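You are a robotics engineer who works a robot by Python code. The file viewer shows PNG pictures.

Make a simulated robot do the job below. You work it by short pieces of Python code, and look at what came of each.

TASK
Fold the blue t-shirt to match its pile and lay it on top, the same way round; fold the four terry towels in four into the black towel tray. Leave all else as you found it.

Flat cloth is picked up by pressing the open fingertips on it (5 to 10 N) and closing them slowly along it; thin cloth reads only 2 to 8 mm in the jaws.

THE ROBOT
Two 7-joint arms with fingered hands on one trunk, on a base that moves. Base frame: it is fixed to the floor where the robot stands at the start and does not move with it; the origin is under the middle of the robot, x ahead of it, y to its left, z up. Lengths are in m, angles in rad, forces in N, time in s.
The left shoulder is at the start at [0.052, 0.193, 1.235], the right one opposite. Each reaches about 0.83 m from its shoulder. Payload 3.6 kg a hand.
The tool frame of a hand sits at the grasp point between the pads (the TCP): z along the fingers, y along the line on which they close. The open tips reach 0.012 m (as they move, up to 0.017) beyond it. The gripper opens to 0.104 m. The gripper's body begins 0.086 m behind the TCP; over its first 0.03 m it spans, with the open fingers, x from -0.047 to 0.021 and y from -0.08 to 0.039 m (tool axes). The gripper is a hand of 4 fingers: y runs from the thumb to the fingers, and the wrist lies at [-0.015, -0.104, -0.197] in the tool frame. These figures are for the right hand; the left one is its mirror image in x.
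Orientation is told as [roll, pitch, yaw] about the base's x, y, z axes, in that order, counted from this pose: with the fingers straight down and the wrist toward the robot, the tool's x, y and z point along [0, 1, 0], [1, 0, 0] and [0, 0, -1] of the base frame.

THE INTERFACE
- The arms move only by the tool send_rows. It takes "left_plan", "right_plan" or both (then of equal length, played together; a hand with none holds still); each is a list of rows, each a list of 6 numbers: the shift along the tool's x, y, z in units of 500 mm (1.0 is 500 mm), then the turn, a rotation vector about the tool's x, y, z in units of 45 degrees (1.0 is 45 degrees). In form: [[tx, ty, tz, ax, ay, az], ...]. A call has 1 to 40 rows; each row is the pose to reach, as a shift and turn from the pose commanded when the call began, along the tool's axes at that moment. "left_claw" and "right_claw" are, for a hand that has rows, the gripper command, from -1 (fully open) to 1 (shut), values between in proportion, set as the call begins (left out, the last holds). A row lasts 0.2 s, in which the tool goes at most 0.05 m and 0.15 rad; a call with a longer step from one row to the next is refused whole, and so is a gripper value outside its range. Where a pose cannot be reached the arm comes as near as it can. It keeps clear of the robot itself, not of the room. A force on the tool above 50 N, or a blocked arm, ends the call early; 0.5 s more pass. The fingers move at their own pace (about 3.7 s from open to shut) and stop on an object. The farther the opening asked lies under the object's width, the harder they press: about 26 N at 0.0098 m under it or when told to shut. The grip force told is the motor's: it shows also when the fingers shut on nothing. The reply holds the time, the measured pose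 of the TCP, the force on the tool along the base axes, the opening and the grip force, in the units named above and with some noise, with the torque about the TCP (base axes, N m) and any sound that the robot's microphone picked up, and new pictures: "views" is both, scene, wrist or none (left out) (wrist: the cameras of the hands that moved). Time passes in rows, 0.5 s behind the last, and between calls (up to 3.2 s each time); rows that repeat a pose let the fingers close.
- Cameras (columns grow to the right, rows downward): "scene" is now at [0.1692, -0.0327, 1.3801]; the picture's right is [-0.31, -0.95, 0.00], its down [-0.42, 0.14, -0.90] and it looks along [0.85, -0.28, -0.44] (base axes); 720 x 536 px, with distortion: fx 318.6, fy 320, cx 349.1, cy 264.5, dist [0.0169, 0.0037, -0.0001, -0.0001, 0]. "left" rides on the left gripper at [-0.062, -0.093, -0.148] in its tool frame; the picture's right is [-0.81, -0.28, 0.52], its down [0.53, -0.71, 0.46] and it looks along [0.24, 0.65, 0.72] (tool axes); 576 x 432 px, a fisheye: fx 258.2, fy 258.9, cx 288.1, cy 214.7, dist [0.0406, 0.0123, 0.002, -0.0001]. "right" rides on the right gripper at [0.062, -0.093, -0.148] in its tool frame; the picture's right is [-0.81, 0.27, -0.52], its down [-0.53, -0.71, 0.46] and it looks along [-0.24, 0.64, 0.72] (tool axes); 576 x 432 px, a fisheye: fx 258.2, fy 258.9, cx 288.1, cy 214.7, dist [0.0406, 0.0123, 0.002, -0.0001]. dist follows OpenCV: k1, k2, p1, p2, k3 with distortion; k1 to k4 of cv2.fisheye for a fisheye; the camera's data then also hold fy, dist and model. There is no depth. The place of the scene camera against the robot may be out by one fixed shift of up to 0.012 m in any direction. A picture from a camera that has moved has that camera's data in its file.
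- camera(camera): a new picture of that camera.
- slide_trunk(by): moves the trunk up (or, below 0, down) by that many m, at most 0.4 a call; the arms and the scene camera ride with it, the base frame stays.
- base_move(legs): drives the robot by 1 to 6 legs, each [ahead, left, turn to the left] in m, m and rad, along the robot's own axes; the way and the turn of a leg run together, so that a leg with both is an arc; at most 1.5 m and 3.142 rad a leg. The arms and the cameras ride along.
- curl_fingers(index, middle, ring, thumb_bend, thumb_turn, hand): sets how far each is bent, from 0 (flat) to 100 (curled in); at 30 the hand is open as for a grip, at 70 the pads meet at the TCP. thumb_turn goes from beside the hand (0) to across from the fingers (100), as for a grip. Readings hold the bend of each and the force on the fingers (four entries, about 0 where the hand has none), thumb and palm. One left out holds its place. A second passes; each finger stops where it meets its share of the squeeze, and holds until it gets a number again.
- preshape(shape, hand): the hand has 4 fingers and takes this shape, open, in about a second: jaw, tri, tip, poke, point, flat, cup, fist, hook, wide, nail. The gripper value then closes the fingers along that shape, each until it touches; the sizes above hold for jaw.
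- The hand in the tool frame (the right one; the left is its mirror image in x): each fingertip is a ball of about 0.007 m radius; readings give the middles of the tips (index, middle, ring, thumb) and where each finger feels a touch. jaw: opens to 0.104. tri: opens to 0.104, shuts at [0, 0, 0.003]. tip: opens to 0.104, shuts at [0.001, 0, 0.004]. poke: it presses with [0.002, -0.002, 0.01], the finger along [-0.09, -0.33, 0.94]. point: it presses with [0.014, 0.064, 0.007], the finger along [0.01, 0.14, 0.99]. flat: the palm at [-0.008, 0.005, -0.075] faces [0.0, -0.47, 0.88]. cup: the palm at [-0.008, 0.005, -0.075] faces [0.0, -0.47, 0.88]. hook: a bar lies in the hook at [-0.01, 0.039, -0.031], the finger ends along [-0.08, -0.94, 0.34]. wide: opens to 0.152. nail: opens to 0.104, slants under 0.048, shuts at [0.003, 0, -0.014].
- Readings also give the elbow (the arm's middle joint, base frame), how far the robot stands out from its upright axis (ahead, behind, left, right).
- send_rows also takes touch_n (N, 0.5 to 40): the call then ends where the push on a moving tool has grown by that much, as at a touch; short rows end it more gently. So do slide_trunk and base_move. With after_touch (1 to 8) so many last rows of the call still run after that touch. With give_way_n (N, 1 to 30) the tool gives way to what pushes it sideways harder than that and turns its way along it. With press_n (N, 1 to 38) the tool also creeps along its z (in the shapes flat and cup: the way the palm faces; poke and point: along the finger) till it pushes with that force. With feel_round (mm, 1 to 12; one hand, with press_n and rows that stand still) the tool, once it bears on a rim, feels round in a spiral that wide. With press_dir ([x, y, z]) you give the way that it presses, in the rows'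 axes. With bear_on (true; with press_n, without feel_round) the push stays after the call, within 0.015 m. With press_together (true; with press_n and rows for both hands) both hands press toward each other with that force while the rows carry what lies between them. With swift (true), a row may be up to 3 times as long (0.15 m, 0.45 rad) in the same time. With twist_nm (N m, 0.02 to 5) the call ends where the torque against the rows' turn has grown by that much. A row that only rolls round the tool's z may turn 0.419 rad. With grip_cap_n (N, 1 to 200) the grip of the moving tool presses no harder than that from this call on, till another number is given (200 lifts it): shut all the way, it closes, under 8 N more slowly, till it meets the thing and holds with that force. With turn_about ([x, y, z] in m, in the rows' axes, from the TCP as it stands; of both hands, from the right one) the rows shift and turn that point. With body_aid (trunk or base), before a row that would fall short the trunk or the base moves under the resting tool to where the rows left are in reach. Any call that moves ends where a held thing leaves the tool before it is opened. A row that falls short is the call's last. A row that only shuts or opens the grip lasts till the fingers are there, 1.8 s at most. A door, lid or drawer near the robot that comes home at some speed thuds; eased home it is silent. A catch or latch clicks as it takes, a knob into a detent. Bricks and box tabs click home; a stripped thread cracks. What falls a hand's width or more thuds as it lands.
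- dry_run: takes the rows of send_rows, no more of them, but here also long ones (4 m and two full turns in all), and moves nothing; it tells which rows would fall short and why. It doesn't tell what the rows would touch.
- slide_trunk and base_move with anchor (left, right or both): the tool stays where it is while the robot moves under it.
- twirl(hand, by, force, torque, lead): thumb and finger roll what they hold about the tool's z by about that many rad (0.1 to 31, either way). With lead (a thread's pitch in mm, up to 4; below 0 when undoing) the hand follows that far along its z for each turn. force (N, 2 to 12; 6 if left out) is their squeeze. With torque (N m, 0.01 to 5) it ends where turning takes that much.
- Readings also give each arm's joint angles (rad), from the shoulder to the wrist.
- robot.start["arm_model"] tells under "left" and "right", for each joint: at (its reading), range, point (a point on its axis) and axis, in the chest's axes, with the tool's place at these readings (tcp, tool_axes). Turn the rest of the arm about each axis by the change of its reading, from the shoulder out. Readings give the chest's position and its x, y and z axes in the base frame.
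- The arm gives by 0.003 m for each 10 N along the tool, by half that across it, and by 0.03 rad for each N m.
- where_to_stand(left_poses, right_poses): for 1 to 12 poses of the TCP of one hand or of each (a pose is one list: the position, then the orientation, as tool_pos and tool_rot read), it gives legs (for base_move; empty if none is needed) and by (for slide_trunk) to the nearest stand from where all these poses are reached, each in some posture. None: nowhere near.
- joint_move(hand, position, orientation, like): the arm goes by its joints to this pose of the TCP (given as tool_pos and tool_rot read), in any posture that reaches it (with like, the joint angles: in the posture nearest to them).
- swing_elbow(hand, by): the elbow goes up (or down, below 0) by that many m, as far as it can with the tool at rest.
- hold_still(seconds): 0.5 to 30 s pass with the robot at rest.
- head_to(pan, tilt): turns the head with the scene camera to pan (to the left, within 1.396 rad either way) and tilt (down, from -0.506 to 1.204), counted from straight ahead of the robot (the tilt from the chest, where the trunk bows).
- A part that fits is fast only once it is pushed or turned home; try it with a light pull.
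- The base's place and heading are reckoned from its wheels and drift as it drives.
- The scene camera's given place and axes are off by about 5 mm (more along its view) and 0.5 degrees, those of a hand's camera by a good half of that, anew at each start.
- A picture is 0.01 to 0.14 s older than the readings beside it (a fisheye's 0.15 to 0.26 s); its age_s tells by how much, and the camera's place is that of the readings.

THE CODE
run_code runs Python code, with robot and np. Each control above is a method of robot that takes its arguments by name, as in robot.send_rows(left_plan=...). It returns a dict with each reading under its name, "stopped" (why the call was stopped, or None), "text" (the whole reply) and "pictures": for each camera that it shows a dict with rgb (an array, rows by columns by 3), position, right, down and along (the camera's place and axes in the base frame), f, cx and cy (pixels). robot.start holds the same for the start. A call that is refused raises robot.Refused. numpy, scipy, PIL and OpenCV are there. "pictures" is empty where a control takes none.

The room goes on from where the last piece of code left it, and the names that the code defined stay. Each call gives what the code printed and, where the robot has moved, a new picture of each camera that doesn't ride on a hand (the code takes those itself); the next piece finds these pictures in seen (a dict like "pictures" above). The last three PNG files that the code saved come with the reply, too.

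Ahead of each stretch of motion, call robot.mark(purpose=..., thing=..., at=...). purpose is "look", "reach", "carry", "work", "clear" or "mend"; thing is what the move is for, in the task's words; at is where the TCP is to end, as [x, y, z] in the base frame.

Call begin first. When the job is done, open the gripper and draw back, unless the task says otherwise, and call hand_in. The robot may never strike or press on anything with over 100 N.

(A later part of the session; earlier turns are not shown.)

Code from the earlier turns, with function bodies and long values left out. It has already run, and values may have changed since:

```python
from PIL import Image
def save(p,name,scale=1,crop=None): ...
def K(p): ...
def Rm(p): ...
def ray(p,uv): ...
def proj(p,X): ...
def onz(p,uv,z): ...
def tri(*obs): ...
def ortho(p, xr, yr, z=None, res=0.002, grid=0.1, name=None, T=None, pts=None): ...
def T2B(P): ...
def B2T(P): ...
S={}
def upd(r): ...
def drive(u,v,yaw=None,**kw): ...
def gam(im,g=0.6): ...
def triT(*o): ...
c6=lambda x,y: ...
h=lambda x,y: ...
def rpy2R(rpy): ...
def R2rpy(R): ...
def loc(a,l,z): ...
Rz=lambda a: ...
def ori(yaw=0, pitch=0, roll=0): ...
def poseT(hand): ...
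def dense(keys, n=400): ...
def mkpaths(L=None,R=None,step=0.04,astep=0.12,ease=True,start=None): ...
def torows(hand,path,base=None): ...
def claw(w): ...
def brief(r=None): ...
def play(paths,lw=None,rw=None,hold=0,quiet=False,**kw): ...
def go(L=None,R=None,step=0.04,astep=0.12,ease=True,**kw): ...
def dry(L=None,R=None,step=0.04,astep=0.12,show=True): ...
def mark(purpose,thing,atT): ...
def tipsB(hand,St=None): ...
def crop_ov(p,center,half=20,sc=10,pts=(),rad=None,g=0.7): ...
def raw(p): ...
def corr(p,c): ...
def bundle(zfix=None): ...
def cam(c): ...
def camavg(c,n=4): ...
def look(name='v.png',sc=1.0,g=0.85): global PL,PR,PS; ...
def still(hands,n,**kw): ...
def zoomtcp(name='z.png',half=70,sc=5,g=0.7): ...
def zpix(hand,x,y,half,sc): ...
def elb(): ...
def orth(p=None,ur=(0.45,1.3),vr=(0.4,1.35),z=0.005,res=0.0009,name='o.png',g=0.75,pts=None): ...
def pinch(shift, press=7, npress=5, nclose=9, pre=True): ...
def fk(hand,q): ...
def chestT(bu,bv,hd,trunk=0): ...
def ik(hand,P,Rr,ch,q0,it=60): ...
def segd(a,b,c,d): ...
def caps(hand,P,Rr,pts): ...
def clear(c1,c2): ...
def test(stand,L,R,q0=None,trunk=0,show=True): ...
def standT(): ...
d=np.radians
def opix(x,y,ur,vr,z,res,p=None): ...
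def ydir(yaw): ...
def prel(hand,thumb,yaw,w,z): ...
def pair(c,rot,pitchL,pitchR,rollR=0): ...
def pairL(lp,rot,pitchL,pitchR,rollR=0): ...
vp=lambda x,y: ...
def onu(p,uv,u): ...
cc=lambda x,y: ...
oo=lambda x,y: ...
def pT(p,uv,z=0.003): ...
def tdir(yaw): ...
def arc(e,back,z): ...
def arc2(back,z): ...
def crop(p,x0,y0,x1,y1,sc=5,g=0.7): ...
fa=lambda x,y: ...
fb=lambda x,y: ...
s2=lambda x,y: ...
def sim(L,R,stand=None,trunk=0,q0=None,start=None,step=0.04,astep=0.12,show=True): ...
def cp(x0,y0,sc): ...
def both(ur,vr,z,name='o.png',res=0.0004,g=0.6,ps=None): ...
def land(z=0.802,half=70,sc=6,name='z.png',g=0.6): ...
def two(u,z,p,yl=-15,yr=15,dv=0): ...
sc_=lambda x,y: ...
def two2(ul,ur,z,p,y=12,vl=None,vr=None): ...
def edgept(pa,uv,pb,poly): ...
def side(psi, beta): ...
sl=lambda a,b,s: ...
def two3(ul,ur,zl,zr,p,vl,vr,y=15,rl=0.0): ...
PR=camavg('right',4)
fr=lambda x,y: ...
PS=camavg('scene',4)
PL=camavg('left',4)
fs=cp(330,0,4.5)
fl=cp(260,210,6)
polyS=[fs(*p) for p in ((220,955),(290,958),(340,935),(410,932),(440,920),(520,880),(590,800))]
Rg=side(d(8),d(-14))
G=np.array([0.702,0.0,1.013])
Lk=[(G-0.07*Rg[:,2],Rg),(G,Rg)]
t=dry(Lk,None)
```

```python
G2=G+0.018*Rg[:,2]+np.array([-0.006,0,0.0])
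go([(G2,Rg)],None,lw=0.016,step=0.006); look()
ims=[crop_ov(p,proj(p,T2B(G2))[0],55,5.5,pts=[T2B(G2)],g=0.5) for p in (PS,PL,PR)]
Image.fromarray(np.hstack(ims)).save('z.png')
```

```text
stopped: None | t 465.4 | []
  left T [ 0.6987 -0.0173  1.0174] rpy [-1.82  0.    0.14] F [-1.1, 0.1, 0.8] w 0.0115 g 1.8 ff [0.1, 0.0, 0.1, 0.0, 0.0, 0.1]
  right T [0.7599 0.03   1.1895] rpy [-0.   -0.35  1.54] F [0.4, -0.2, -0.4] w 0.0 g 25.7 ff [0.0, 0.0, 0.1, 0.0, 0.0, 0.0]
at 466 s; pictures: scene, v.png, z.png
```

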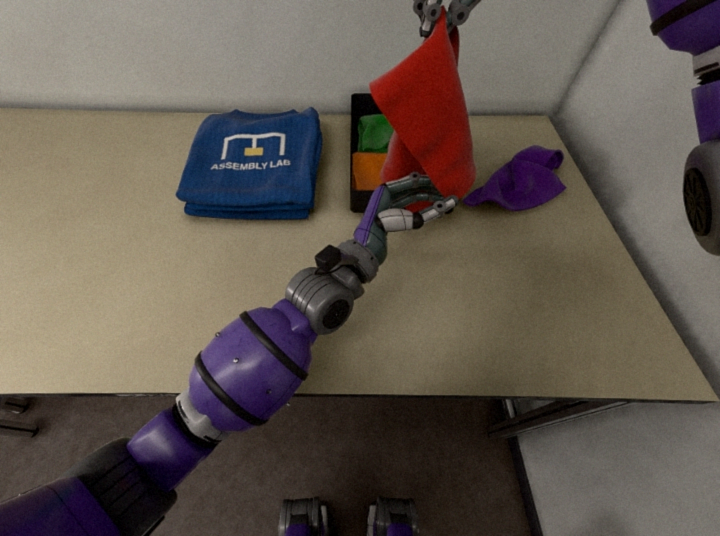

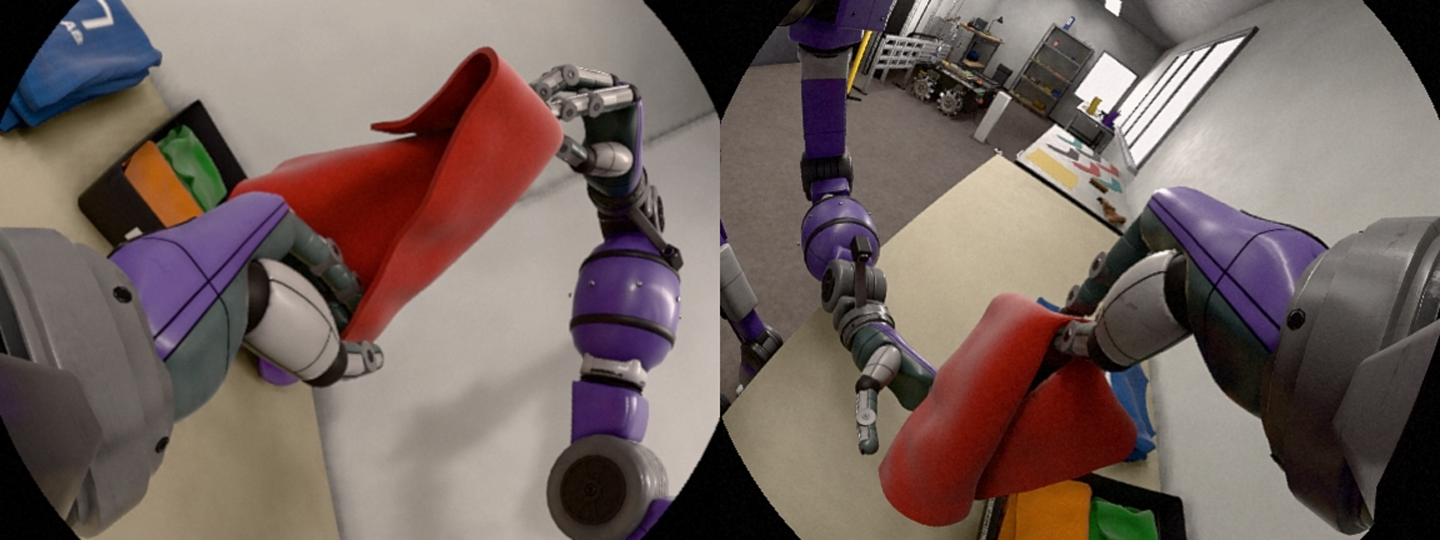

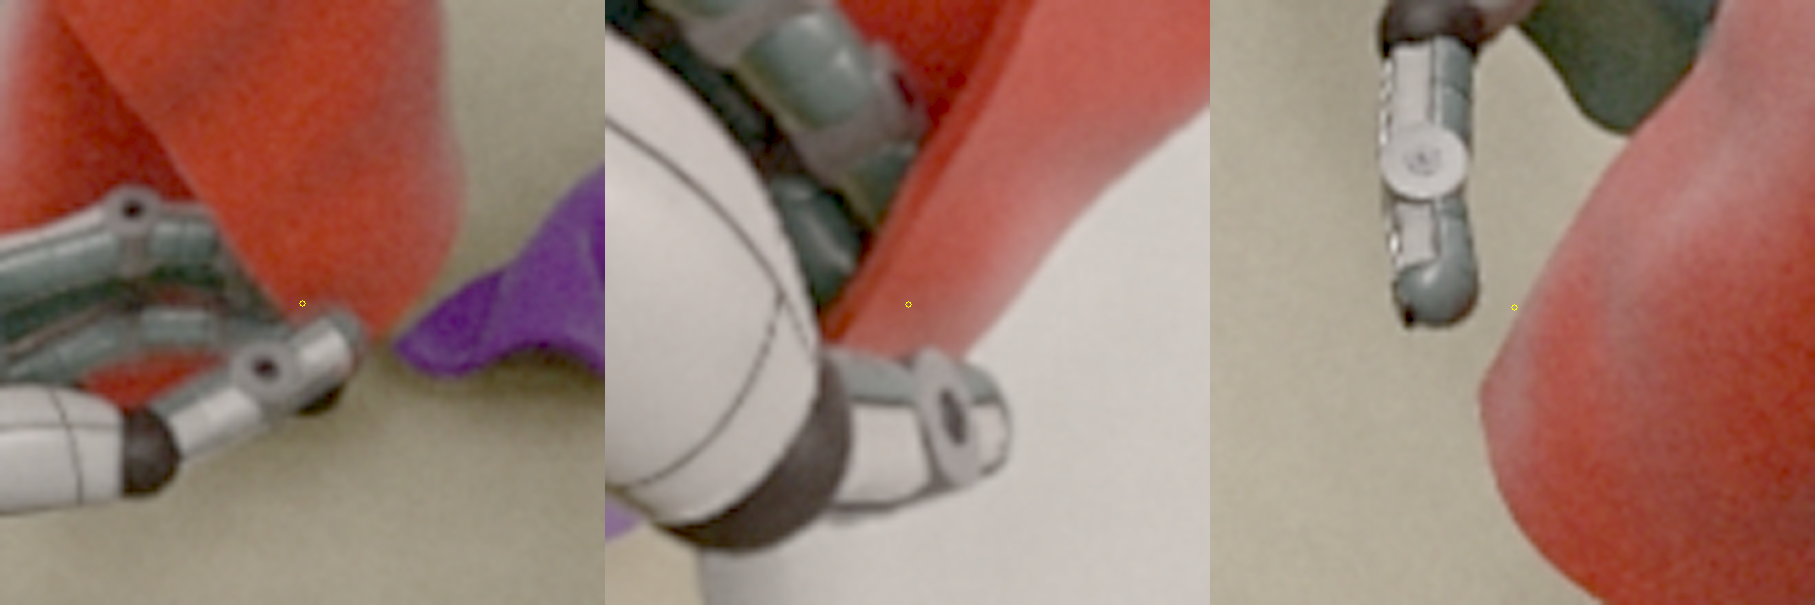

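```python
G3=G2+np.array([0.003,-0.004,0.003])
go([(G3,Rg)],None,quiet=True)
r=still(('left',),5,left_claw=1); look()
ims=[crop_ov(p,proj(p,T2B(G3))[0],55,5.5,pts=[T2B(G3)],g=0.5) for p in (PS,PL,PR)]
Image.fromarray(np.hstack(ims)).save('z.png'); print(S['left_bend'],np.round(S['left_fingertips'],4))
```

```text
stopped: None | t 469.4 | []
  left T [ 0.7013 -0.0215  1.02  ] rpy [-1.82 -0.01  0.14] F [-0.9, -0.1, 0.7] w 0.0 g 25.5 ff [0.0, 0.1, 0.0, 0.0, 0.0, 0.0]
  right T [0.7598 0.03   1.1895] rpy [-0.   -0.35  1.54] F [0.5, -0.3, -0.4] w 0.0 g 26.2 ff [0.0, 0.1, 0.0, 0.0, 0.0, 0.0]
[67.0, 72.0, 72.0, 70.0, 100.0] [[-0.0072  0.006   0.0052]
 [ 0.0127  0.001   0.0022]
 [ 0.027   0.0008  0.0018]
 [-0.0007 -0.0045  0.0038]]
at 470 s; pictures: scene, v.png, z.png
```

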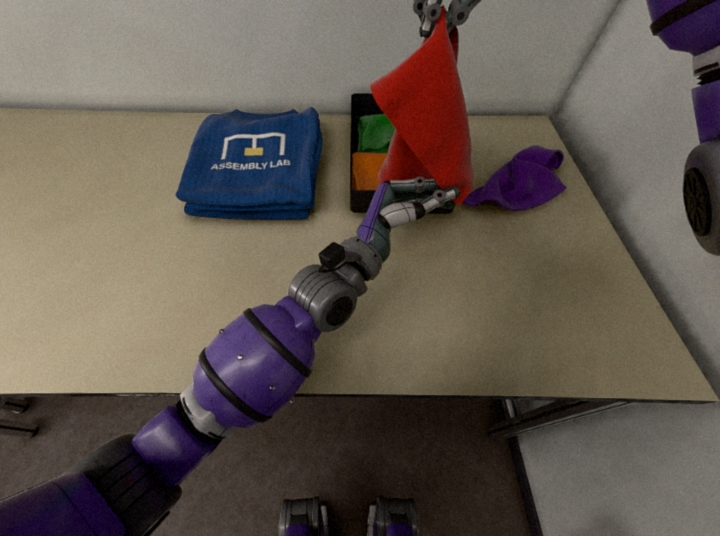

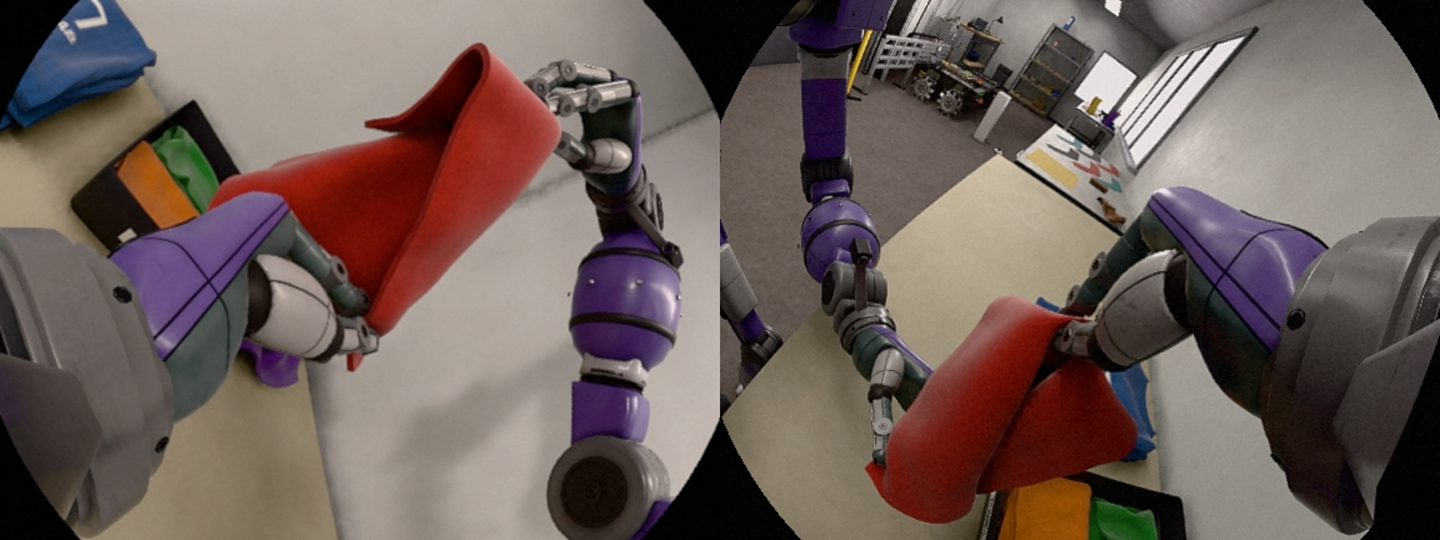

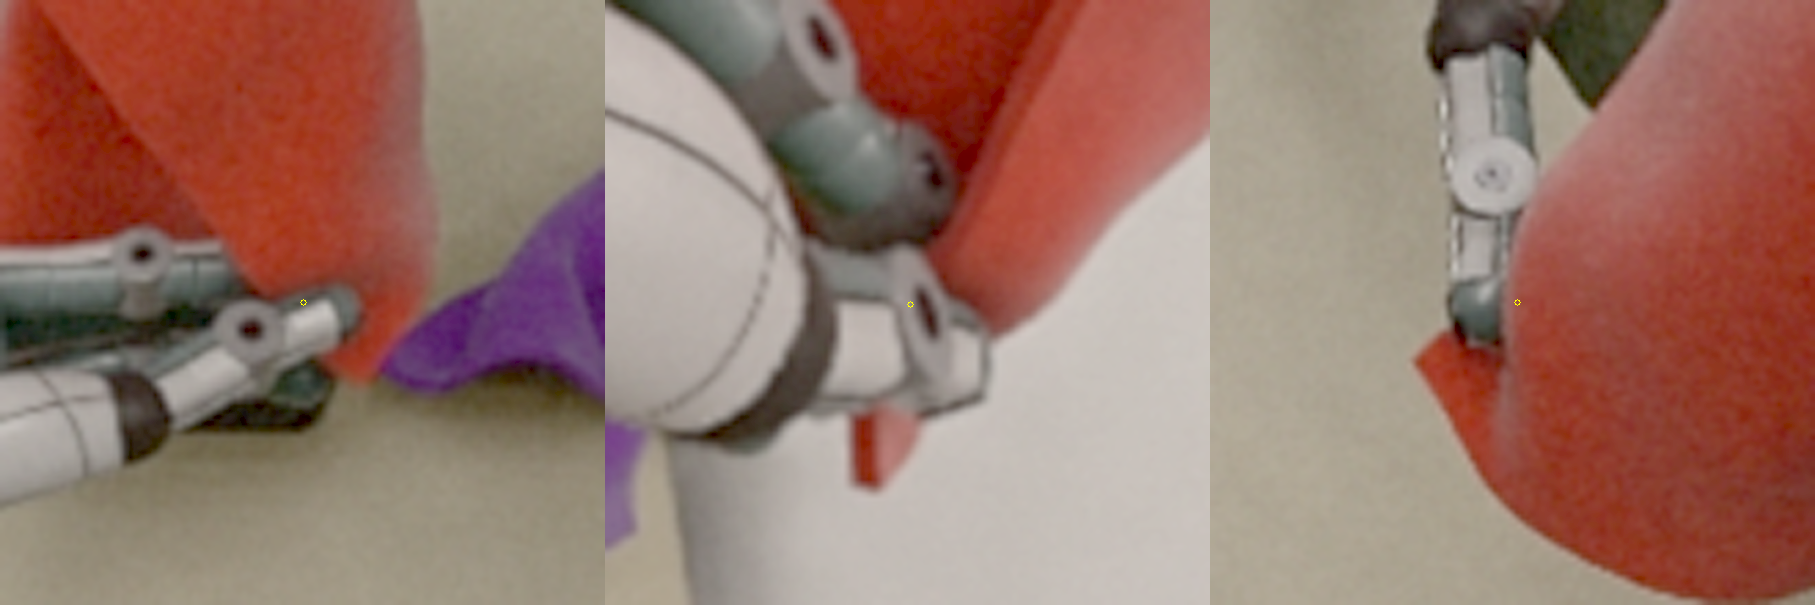

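```python
Rend=ori(d(-15),-0.45)
Lk=[((0.712,0.06,1.05),sl(Rg,Rend,0.2)),((0.745,0.125,1.13),sl(Rg,Rend,0.6)),((0.77,0.125,1.21),Rend)]
Rk=[((0.76,0.005,1.18),ori(d(82),-0.45)),((0.76,-0.025,1.15),ori(d(76),-0.6)),((0.76,-0.01,1.125),ori(d(70),-0.7))]
t=dry(Lk,Rk); sim(Lk,Rk)
pa=mkpaths(Lk,Rk); print(np.round([np.linalg.norm(a[0]-b[0]) for a,b in zip(pa['left'],pa['right'])],3))
```

```text
16 rows: every row is in reach
sim: max err [0.0001 0.0003] min clear 0.099 min elbow z [0.934 1.045] R elbow v min -0.26 j4 max [2.27 1.75] q end [ 1.7  0.5 -0.9  2.1  0.6 -1.6  1. ] [ 1.   0.6 -0.1  1.7  1.7 -1.3 -0.7]
[0.18  0.166 0.153 0.147 0.144 0.144 0.146 0.15  0.153 0.151 0.15  0.15  0.152 0.154 0.158 0.16 ]
at 470 s; pictures: scene
```

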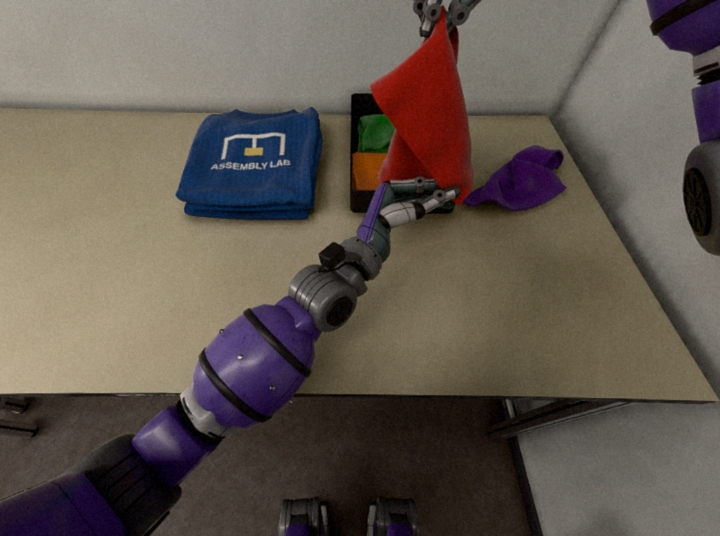

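```python
mark('work','red towel',(0.77,0.125,1.21))
go(Lk,Rk,step=0.03,astep=0.11); look()
```

```text
stopped: None | t 473.7 | []
  left T [0.77   0.1251 1.2099] rpy [-0.   -0.45 -0.26] F [-0.3, -1.2, 0.3] w 0.0 g 26.0 ff [0.0, 0.0, 0.0, 0.0, 0.0, 0.0]
  right T [ 0.7601 -0.0101  1.1254] rpy [ 0.   -0.7   1.22] F [0.4, 0.0, -0.3] w 0.0 g 26.0 ff [0.0, 0.0, 0.1, 0.0, 0.0, 0.0]
at 476 s; pictures: scene, v.png
```

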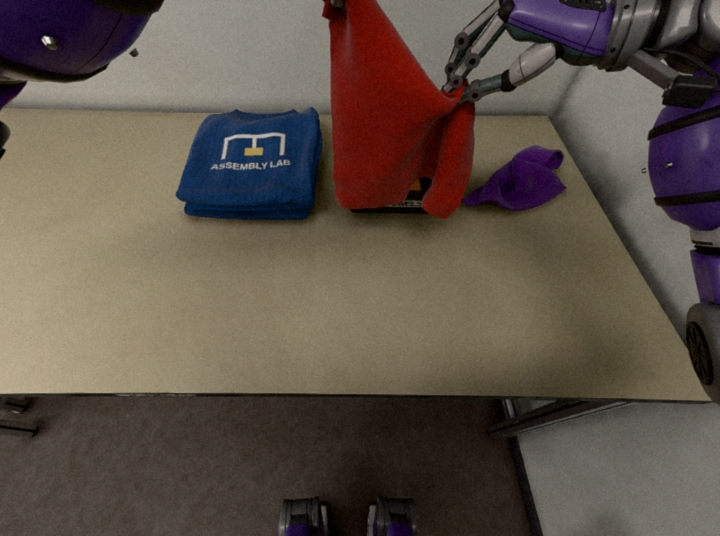

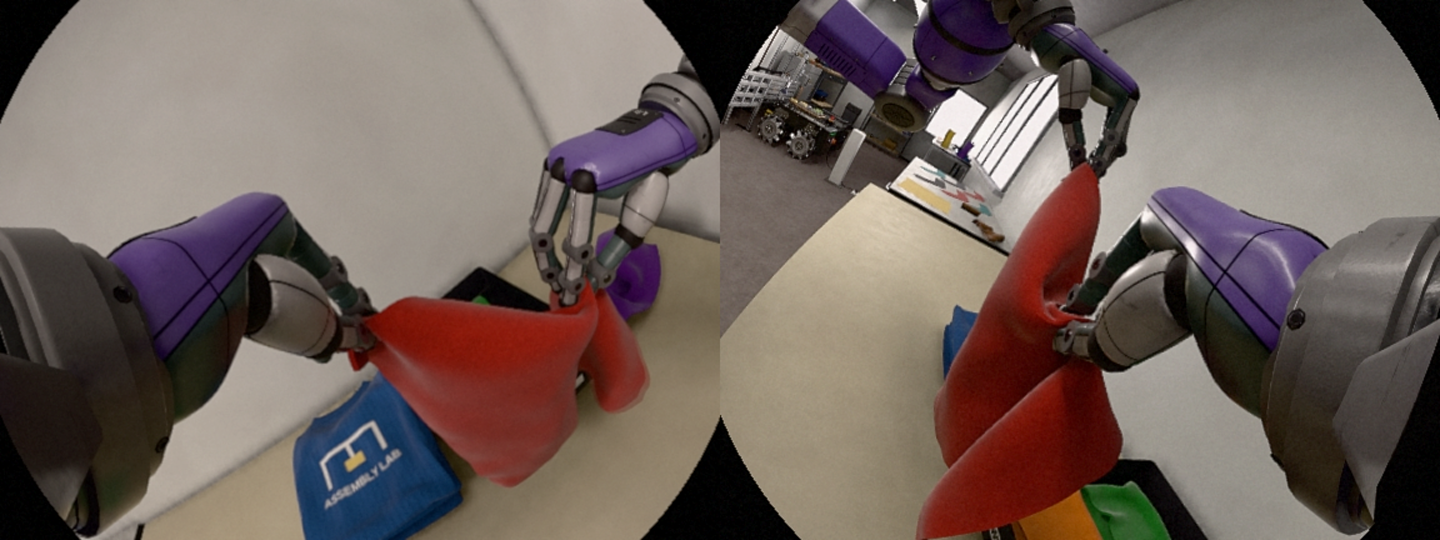

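```python
def sideR(psi,beta):
    y=np.array([np.cos(psi),np.sin(psi),0]); hz=np.array([-np.sin(psi),np.cos(psi),0])
    z=np.cos(beta)*hz+np.array([0,0,-np.sin(beta)]); x=np.cross(y,z)
    return np.stack([x,y,z],1)
P,Rr=poseT('right')
Rs=sideR(d(-20),d(10))
Rk=[(P+[0,-0.035,0.01],Rr),((0.745,-0.07,1.06),sl(Rr,Rs,0.55)),((0.735,-0.04,0.985),Rs)]
t=dry(None,Rk); sim(None,Rk)
if 'every row' in t:
    mark('reach','red towel',(0.76,0.08,0.96))
    go(None,[(P+[0,-0.002,0.001],Rr)],rw=0.036,hold=3,quiet=True)
    go(None,Rk,astep=0.12); look(); look(); elb()
```

```text
16 rows: every row is in reach
sim: max err [0.0001 0.    ] min clear 0.120 min elbow z [1.1851 0.958 ] R elbow v min -0.27 j4 max [2.12 1.99] q end [ 1.7  0.5 -0.9  2.1  0.6 -1.6  1. ] [ 0.2  0.5  0.   2.   1.3 -0.6  0.7]
stopped: None | t 480.6 | []
  left T [0.7699 0.1249 1.21  ] rpy [-0.   -0.45 -0.26] F [-0.1, -1.1, 0.0] w 0.0 g 25.9 ff [0.1, 0.0, 0.1, 0.1, 0.1, 0.0]
  right T [ 0.735  -0.0407  0.9846] rpy [ 1.4  -0.   -0.35] F [0.3, -0.2, 0.0] w 0.0364 g 0.0 ff [0.0, 0.1, 0.0, 0.0, 0.0, 0.0]
  elbows T [0.5718 0.4287 1.185 ] [ 0.2851 -0.2242  0.958 ]
at 487 s; pictures: scene, v.png
```

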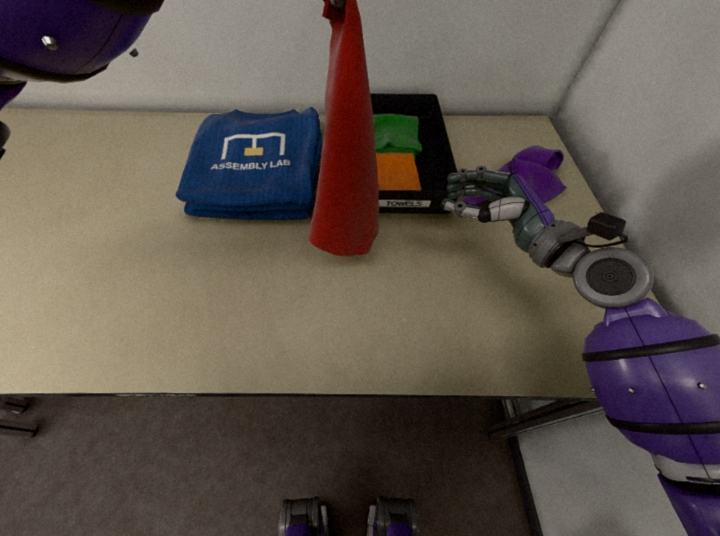

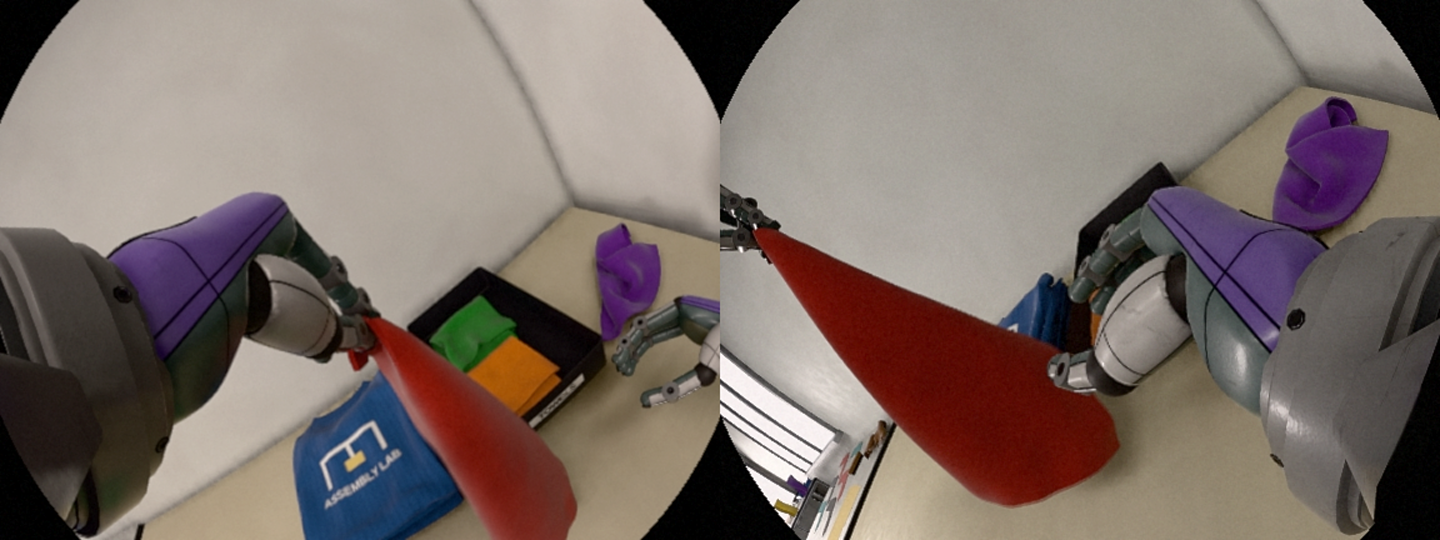

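```python
Lk=[((0.765,0.125,1.215),ori(d(-100),-0.4))]
t=dry(Lk,None); sim(Lk,None)
if 'every row' in t:
    mark('work','red towel',(0.765,0.125,1.215))
    go(Lk,None,astep=0.1); look(); look()
    PS=camavg('scene',4); PR=camavg('right',4)
    save(np.hstack([crop(PS,280,0,430,270,3.5,0.5),crop(PR,20,150,340,420,3.5,0.5)]),'z.png')
```

```text
14 rows: every row is in reach
sim: max err [0.     0.0001] min clear 0.239 min elbow z [1.1746 0.9584] R elbow v min -0.23 j4 max [2.12 1.99] q end [ 1.8  0.4 -0.7  1.2  2.  -1.6 -0.9] [ 0.2  0.5  0.   2.   1.3 -0.5  0.7]
stopped: None | t 490.8 | []
  left T [0.7644 0.1251 1.2152] rpy [-0.   -0.4  -1.75] F [0.3, -0.1, -0.3] w 0.0 g 26.1 ff [0.0, 0.1, 0.0, 0.0, 0.1, 0.0]
  right T [ 0.7348 -0.0402  0.985 ] rpy [ 1.4  -0.   -0.35] F [0.3, 0.0, -0.1] w 0.0364 g 0.0 ff [0.0, 0.0, 0.1, 0.0, 0.1, 0.0]
at 492 s; pictures: scene, v.png, z.png
```

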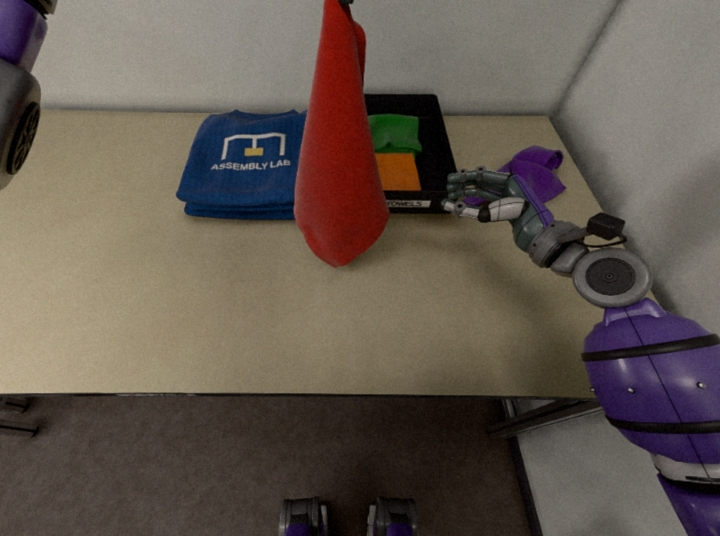

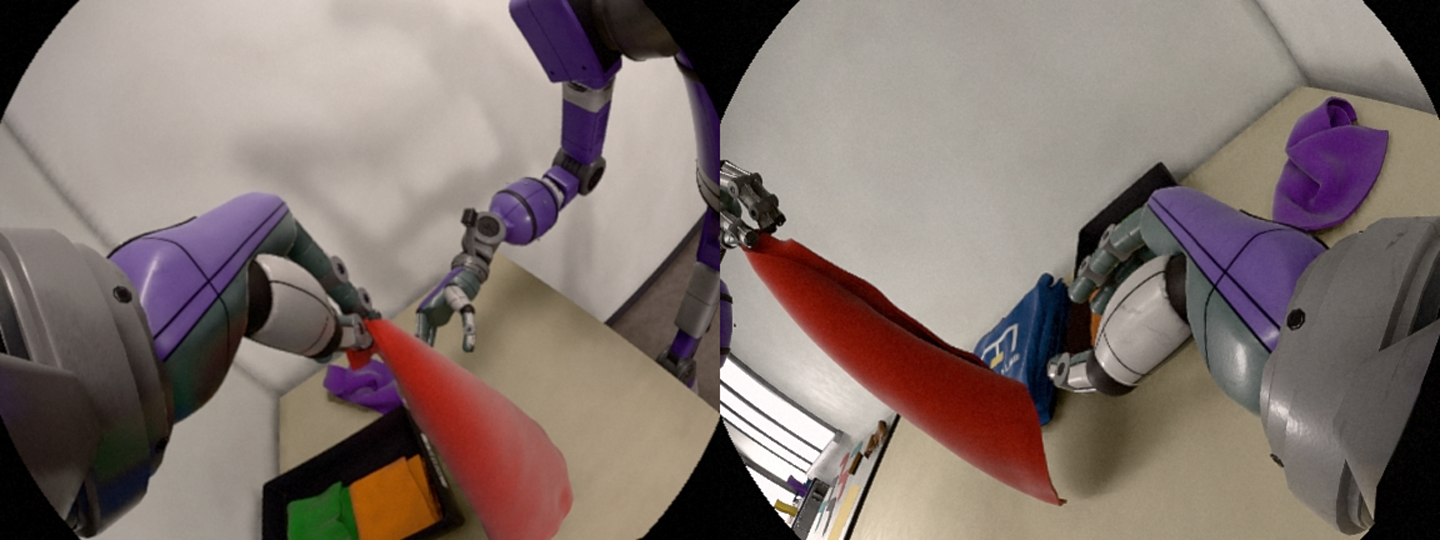

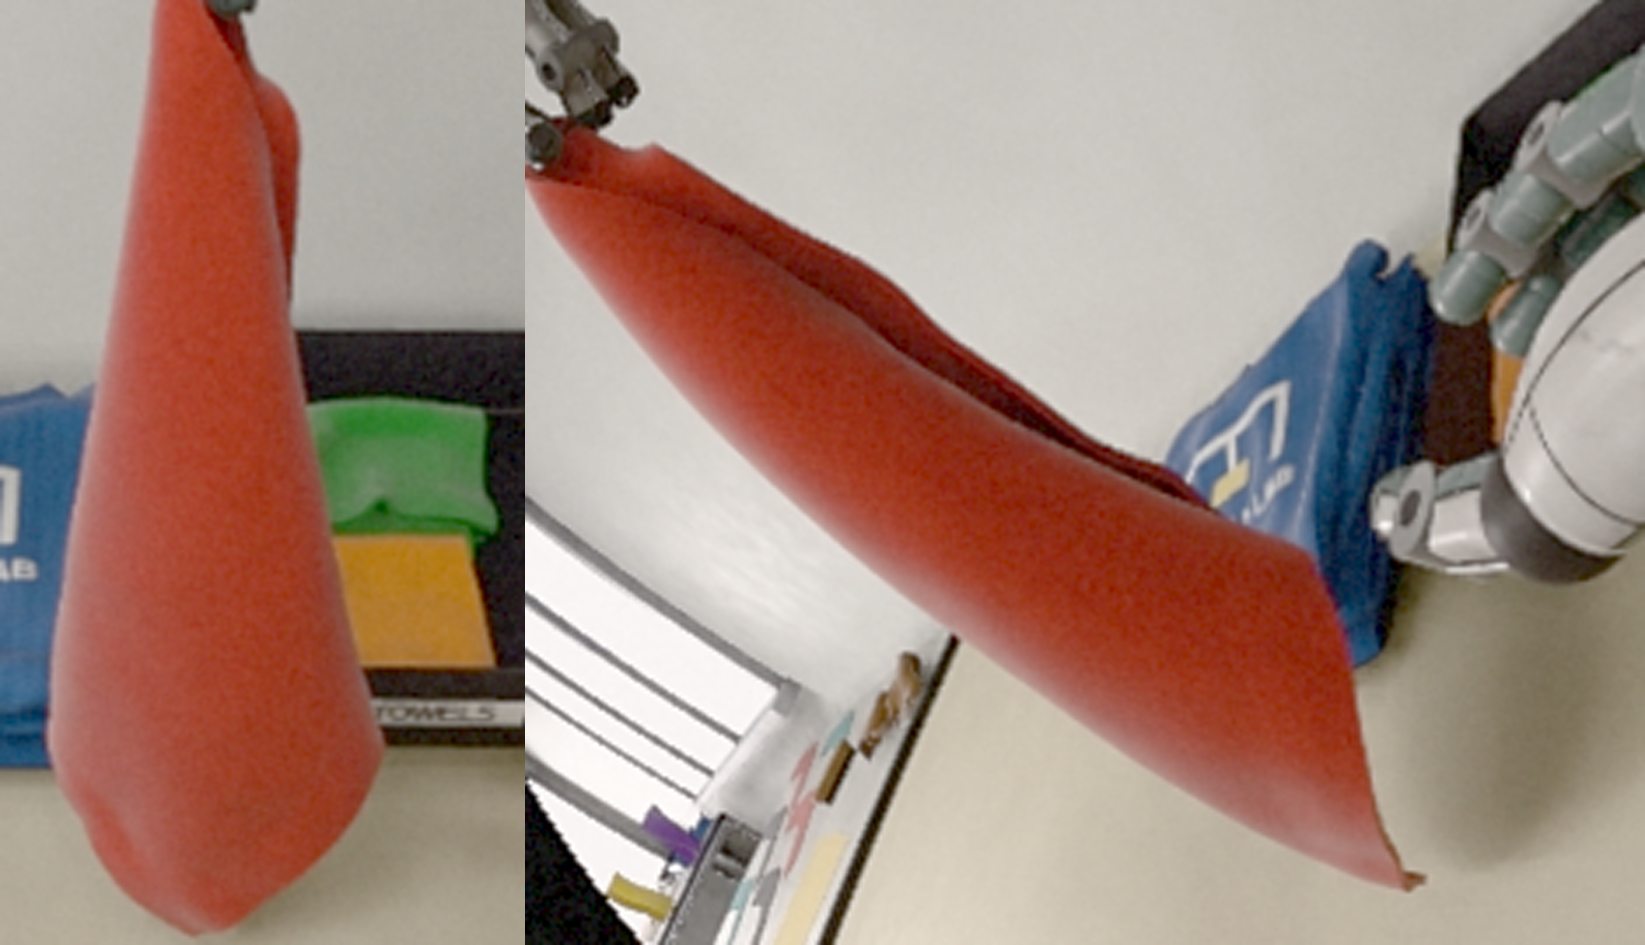

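```python
fs=cp(280,0,3.5); fr0=cp(20,150,3.5); fr=lambda x,y:fr0(x-525,y)
print('C3',triT((PS,fs(385,745)),(PR,fr(1310,555))))
print('tip',triT((PS,fs(198,936)),(PR,fr(1425,880))))
polyS=[fs(*p) for p in ((385,745),(352,650),(328,520),(305,400),(280,200),(255,80))]
for p in ((1260,535),(1200,505),(1100,462),(900,350)): print('e1',edgept(PR,fr(*p),PS,polyS))
polyS=[fs(*p) for p in ((385,745),(355,815),(310,865),(250,905),(198,936))]
for p in ((1330,600),(1348,660),(1360,740),(1378,820)): print('bottom',edgept(PR,fr(*p),PS,polyS))
print(B2T(PR['position']),B2T(PS['position']))
save(np.hstack([crop(PS,350,170,410,250,10,0.5),crop(PR,190,270,290,350,10,0.45)]),'z.png')
```

```text
C3 (array([0.7403, 0.0466, 0.9515]), [[1.3, -7.3], [4.0, 11.2]])
tip (array([0.7081, 0.1384, 0.8231]), [[-0.1, -0.7], [0.5, 0.8]])
e1 (array([0.7589, 0.0616, 0.9672]), np.float64(0.3))
e1 (array([0.7615, 0.0674, 0.9861]), np.float64(0.7))
e1 (array([0.7599, 0.0742, 1.0168]), np.float64(0.3))
e1 (array([0.7621, 0.0888, 1.0806]), np.float64(0.3))
bottom (array([0.7368, 0.0478, 0.9455]), np.float64(9.7))
bottom (array([0.7278, 0.0515, 0.9366]), np.float64(0.3))
bottom (array([0.7114, 0.0605, 0.9224]), np.float64(0.2))
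bottom (array([0.6998, 0.0809, 0.8965]), np.float64(0.1))
[ 0.5996 -0.1346  1.071 ] [0.3746 0.1151 1.3239]
at 492 s; pictures: z.png
```

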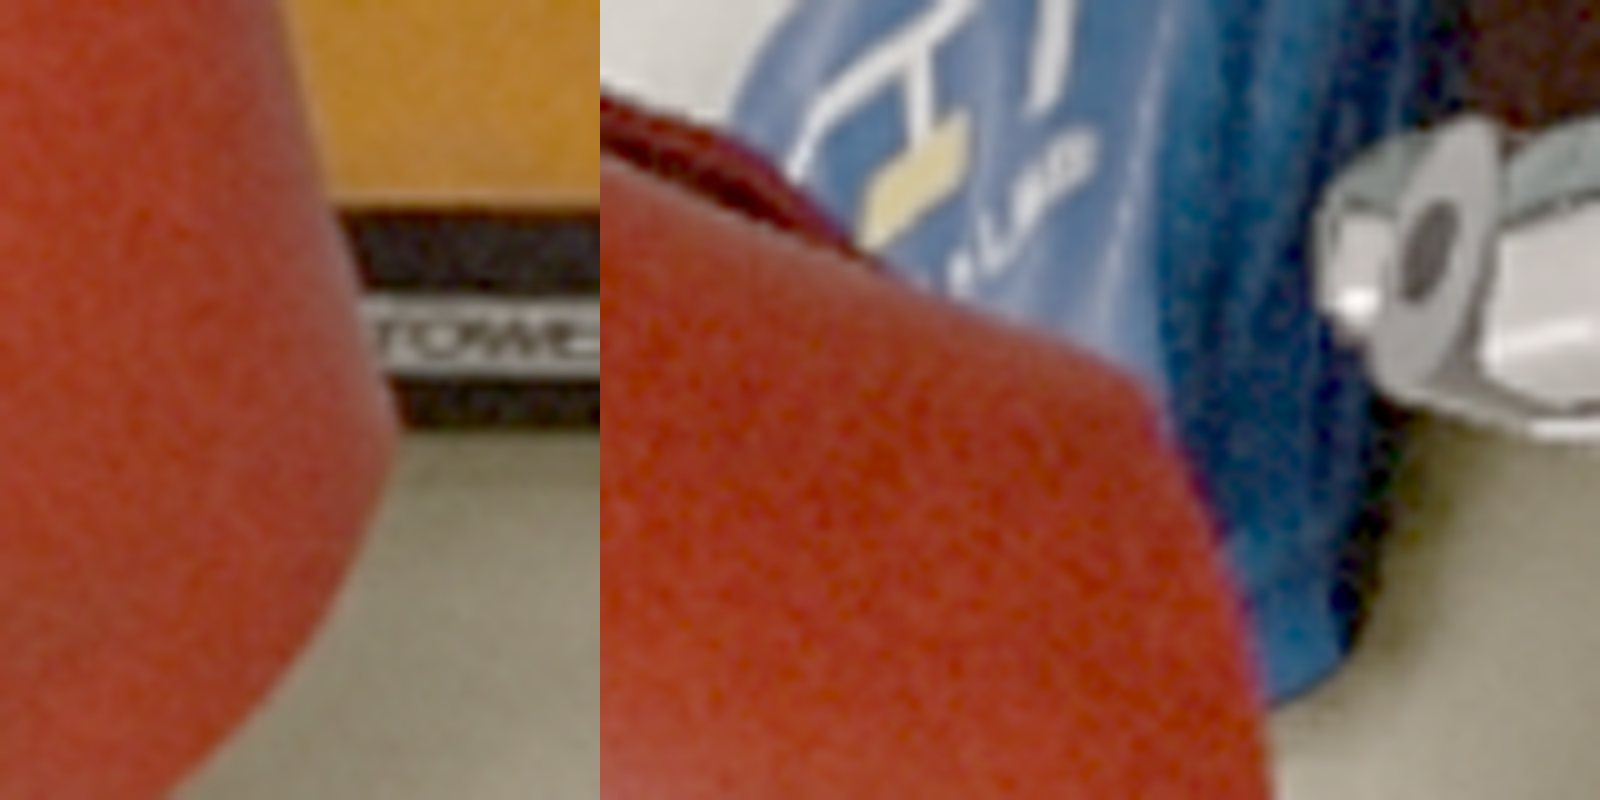

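```python
for yw in (-110,-130,-150):
    Lk=[((0.765,0.125,1.225),ori(d(yw),-0.1,0.85))]
    print(yw); t=dry(Lk,None); sim(Lk,None)
```

```text
-110
9 rows: every row is in reach
sim: max err [0.     0.0001] min clear 0.239 min elbow z [1.1607 0.9584] R elbow v min -0.23 j4 max [1.88 1.99] q end [ 1.6  0.6 -0.7  1.9  1.5 -1.2 -1.1] [ 0.2  0.5  0.   2.   1.3 -0.5  0.7]
-130
9 rows: every row is in reach
sim: max err [0.0002 0.0001] min clear 0.239 min elbow z [1.1569 0.9584] R elbow v min -0.23 j4 max [1.62 1.99] q end [ 1.6  0.5 -0.6  1.6  1.8 -1.4 -1.5] [ 0.2  0.5  0.   2.   1.3 -0.5  0.7]
-150
10 rows: every row is in reach
sim: max err [0.0002 0.0001] min clear 0.239 min elbow z [1.1779 0.9584] R elbow v min -0.23 j4 max [1.27 1.99] q end [ 1.7  0.3 -0.5  1.3  2.  -1.7 -1.8] [ 0.2  0.5  0.   2.   1.3 -0.5  0.7]
at 492 s; pictures: scene
```

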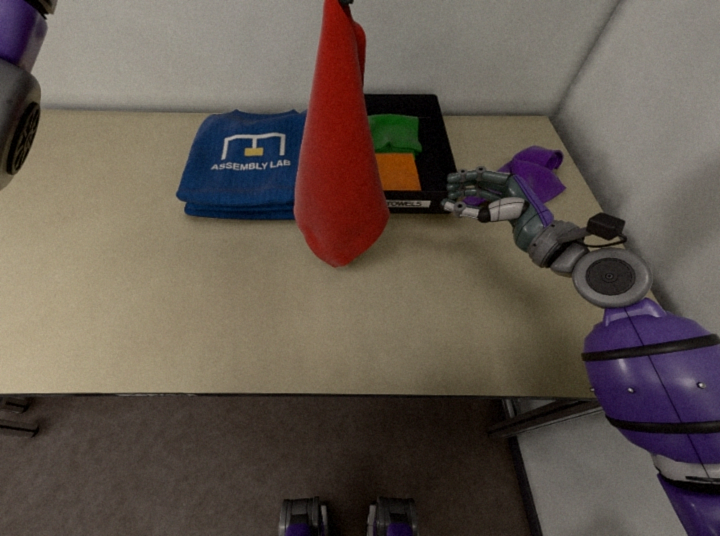

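```python
Lk=[((0.765,0.125,1.23),ori(d(-140),-0.1,0.85))]
go(Lk,None,astep=0.09); look(); look()
PS=camavg('scene',4); PR=camavg('right',4)
save(np.hstack([crop(PS,280,0,430,270,3.5,0.5),crop(PR,20,150,340,420,3.5,0.45)]),'z.png')
```

```text
stopped: None | t 495.1 | []
  left T [0.7655 0.1248 1.2297] rpy [ 0.85 -0.09 -2.44] F [0.0, -0.1, -0.2] w 0.0 g 26.1 ff [0.1, 0.0, 0.1, 0.0, 0.0, 0.1]
  right T [ 0.7346 -0.0401  0.9851] rpy [ 1.4  -0.   -0.35] F [0.2, -0.2, -0.3] w 0.0364 g 0.0 ff [0.0, 0.1, 0.1, 0.0, 0.0, 0.0]
at 496 s; pictures: scene, v.png, z.png
```

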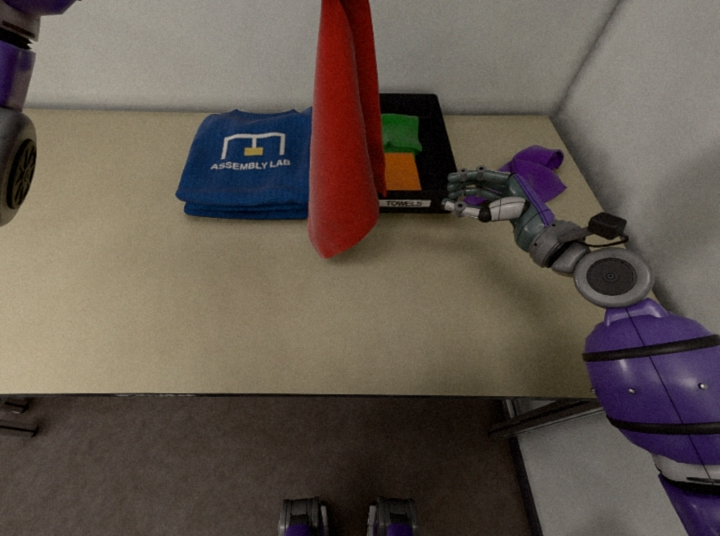

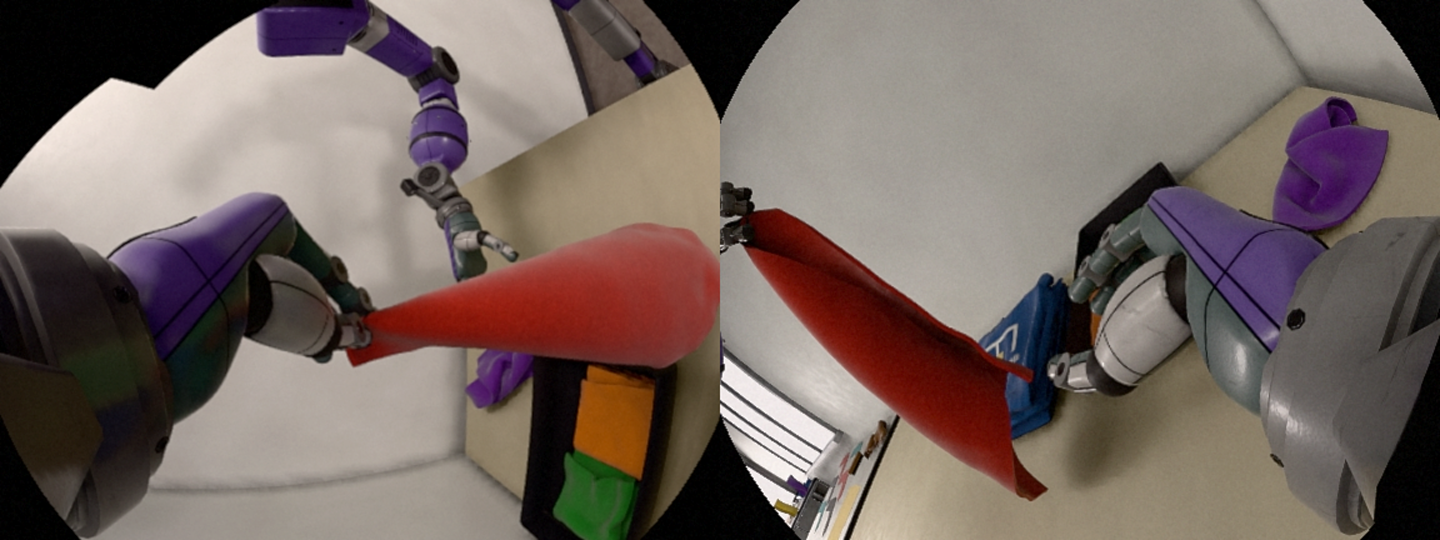

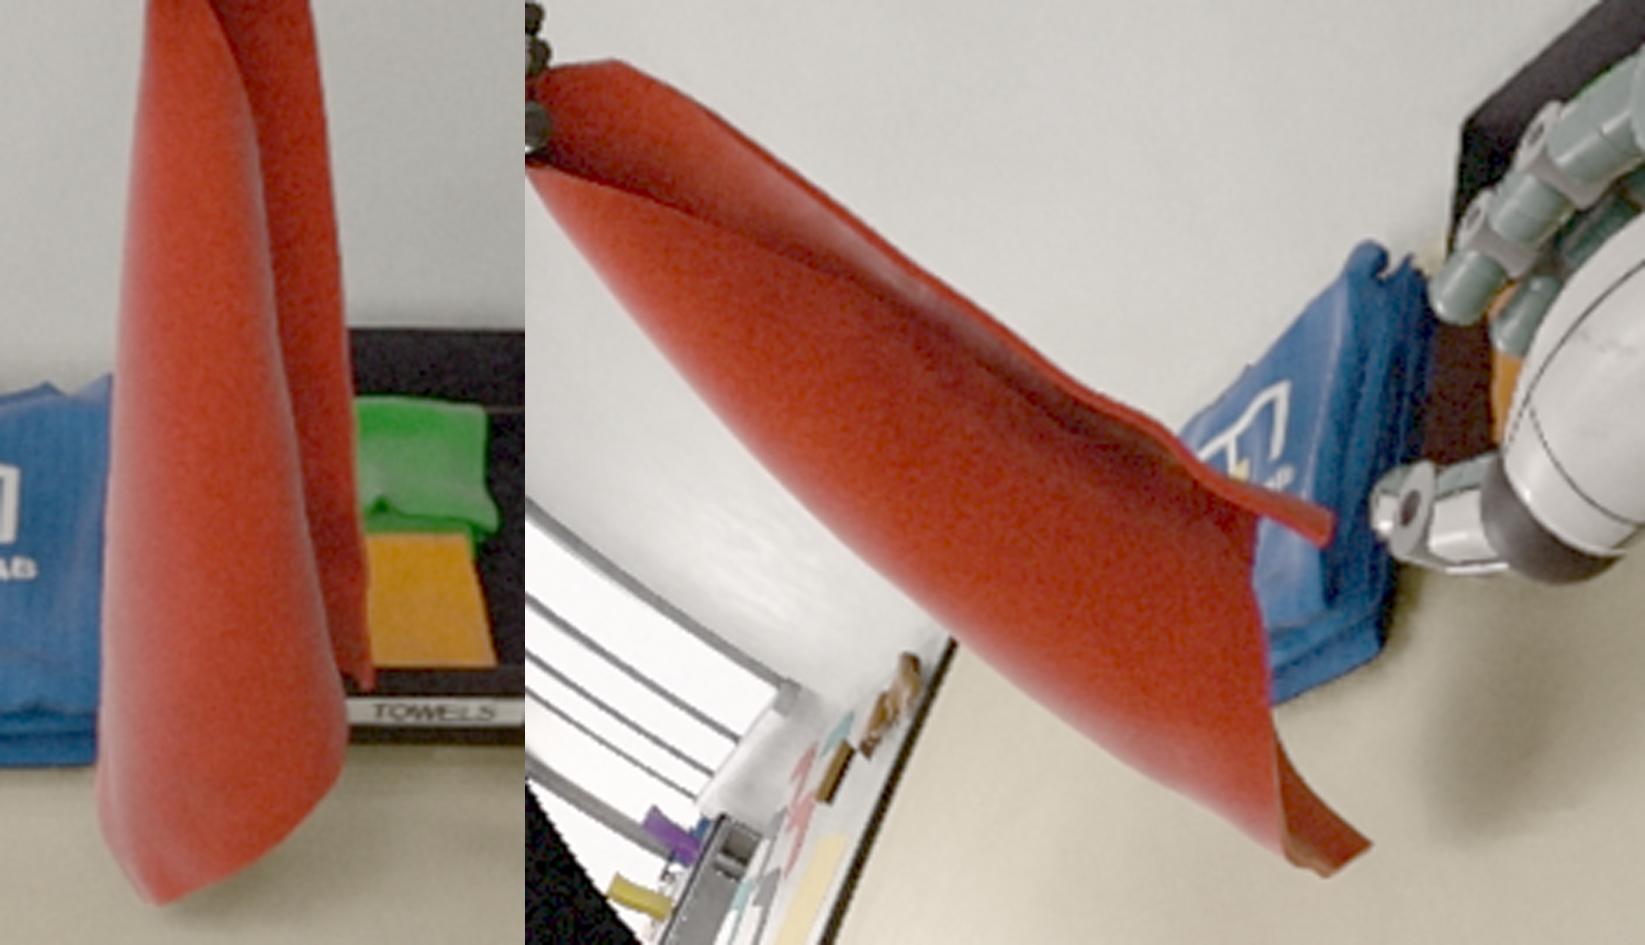

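```python
save(np.hstack([crop(PS,350,140,410,220,10,0.45),crop(PR,170,250,290,330,10,0.45)]),'z.png')
fs=cp(280,0,3.5); fr0=cp(20,150,3.5); fr=lambda x,y:fr0(x-525,y)
print('C2',triT((PS,fs(373,688)),(PR,fr(1332,530))))
polyS=[fs(*p) for p in ((373,688),(368,600),(358,480),(350,350),(330,170),(310,0))]
for p in ((1280,505),(1215,478),(1160,432),(1090,395),(950,295)): print('e2',edgept(PR,fr(*p),PS,polyS))
```

```text
C2 (array([0.766 , 0.0521, 0.948 ]), [[0.1, -1.1], [0.7, 1.5]])
e2 (array([0.7676, 0.0551, 0.9668]), np.float64(0.1))
e2 (array([0.7653, 0.0582, 0.988 ]), np.float64(0.0))
e2 (array([0.7705, 0.061 , 1.0074]), np.float64(0.4))
e2 (array([0.7703, 0.0647, 1.0299]), np.float64(0.0))
e2 (array([0.7762, 0.0722, 1.0784]), np.float64(0.9))
at 496 s; pictures: z.png
```

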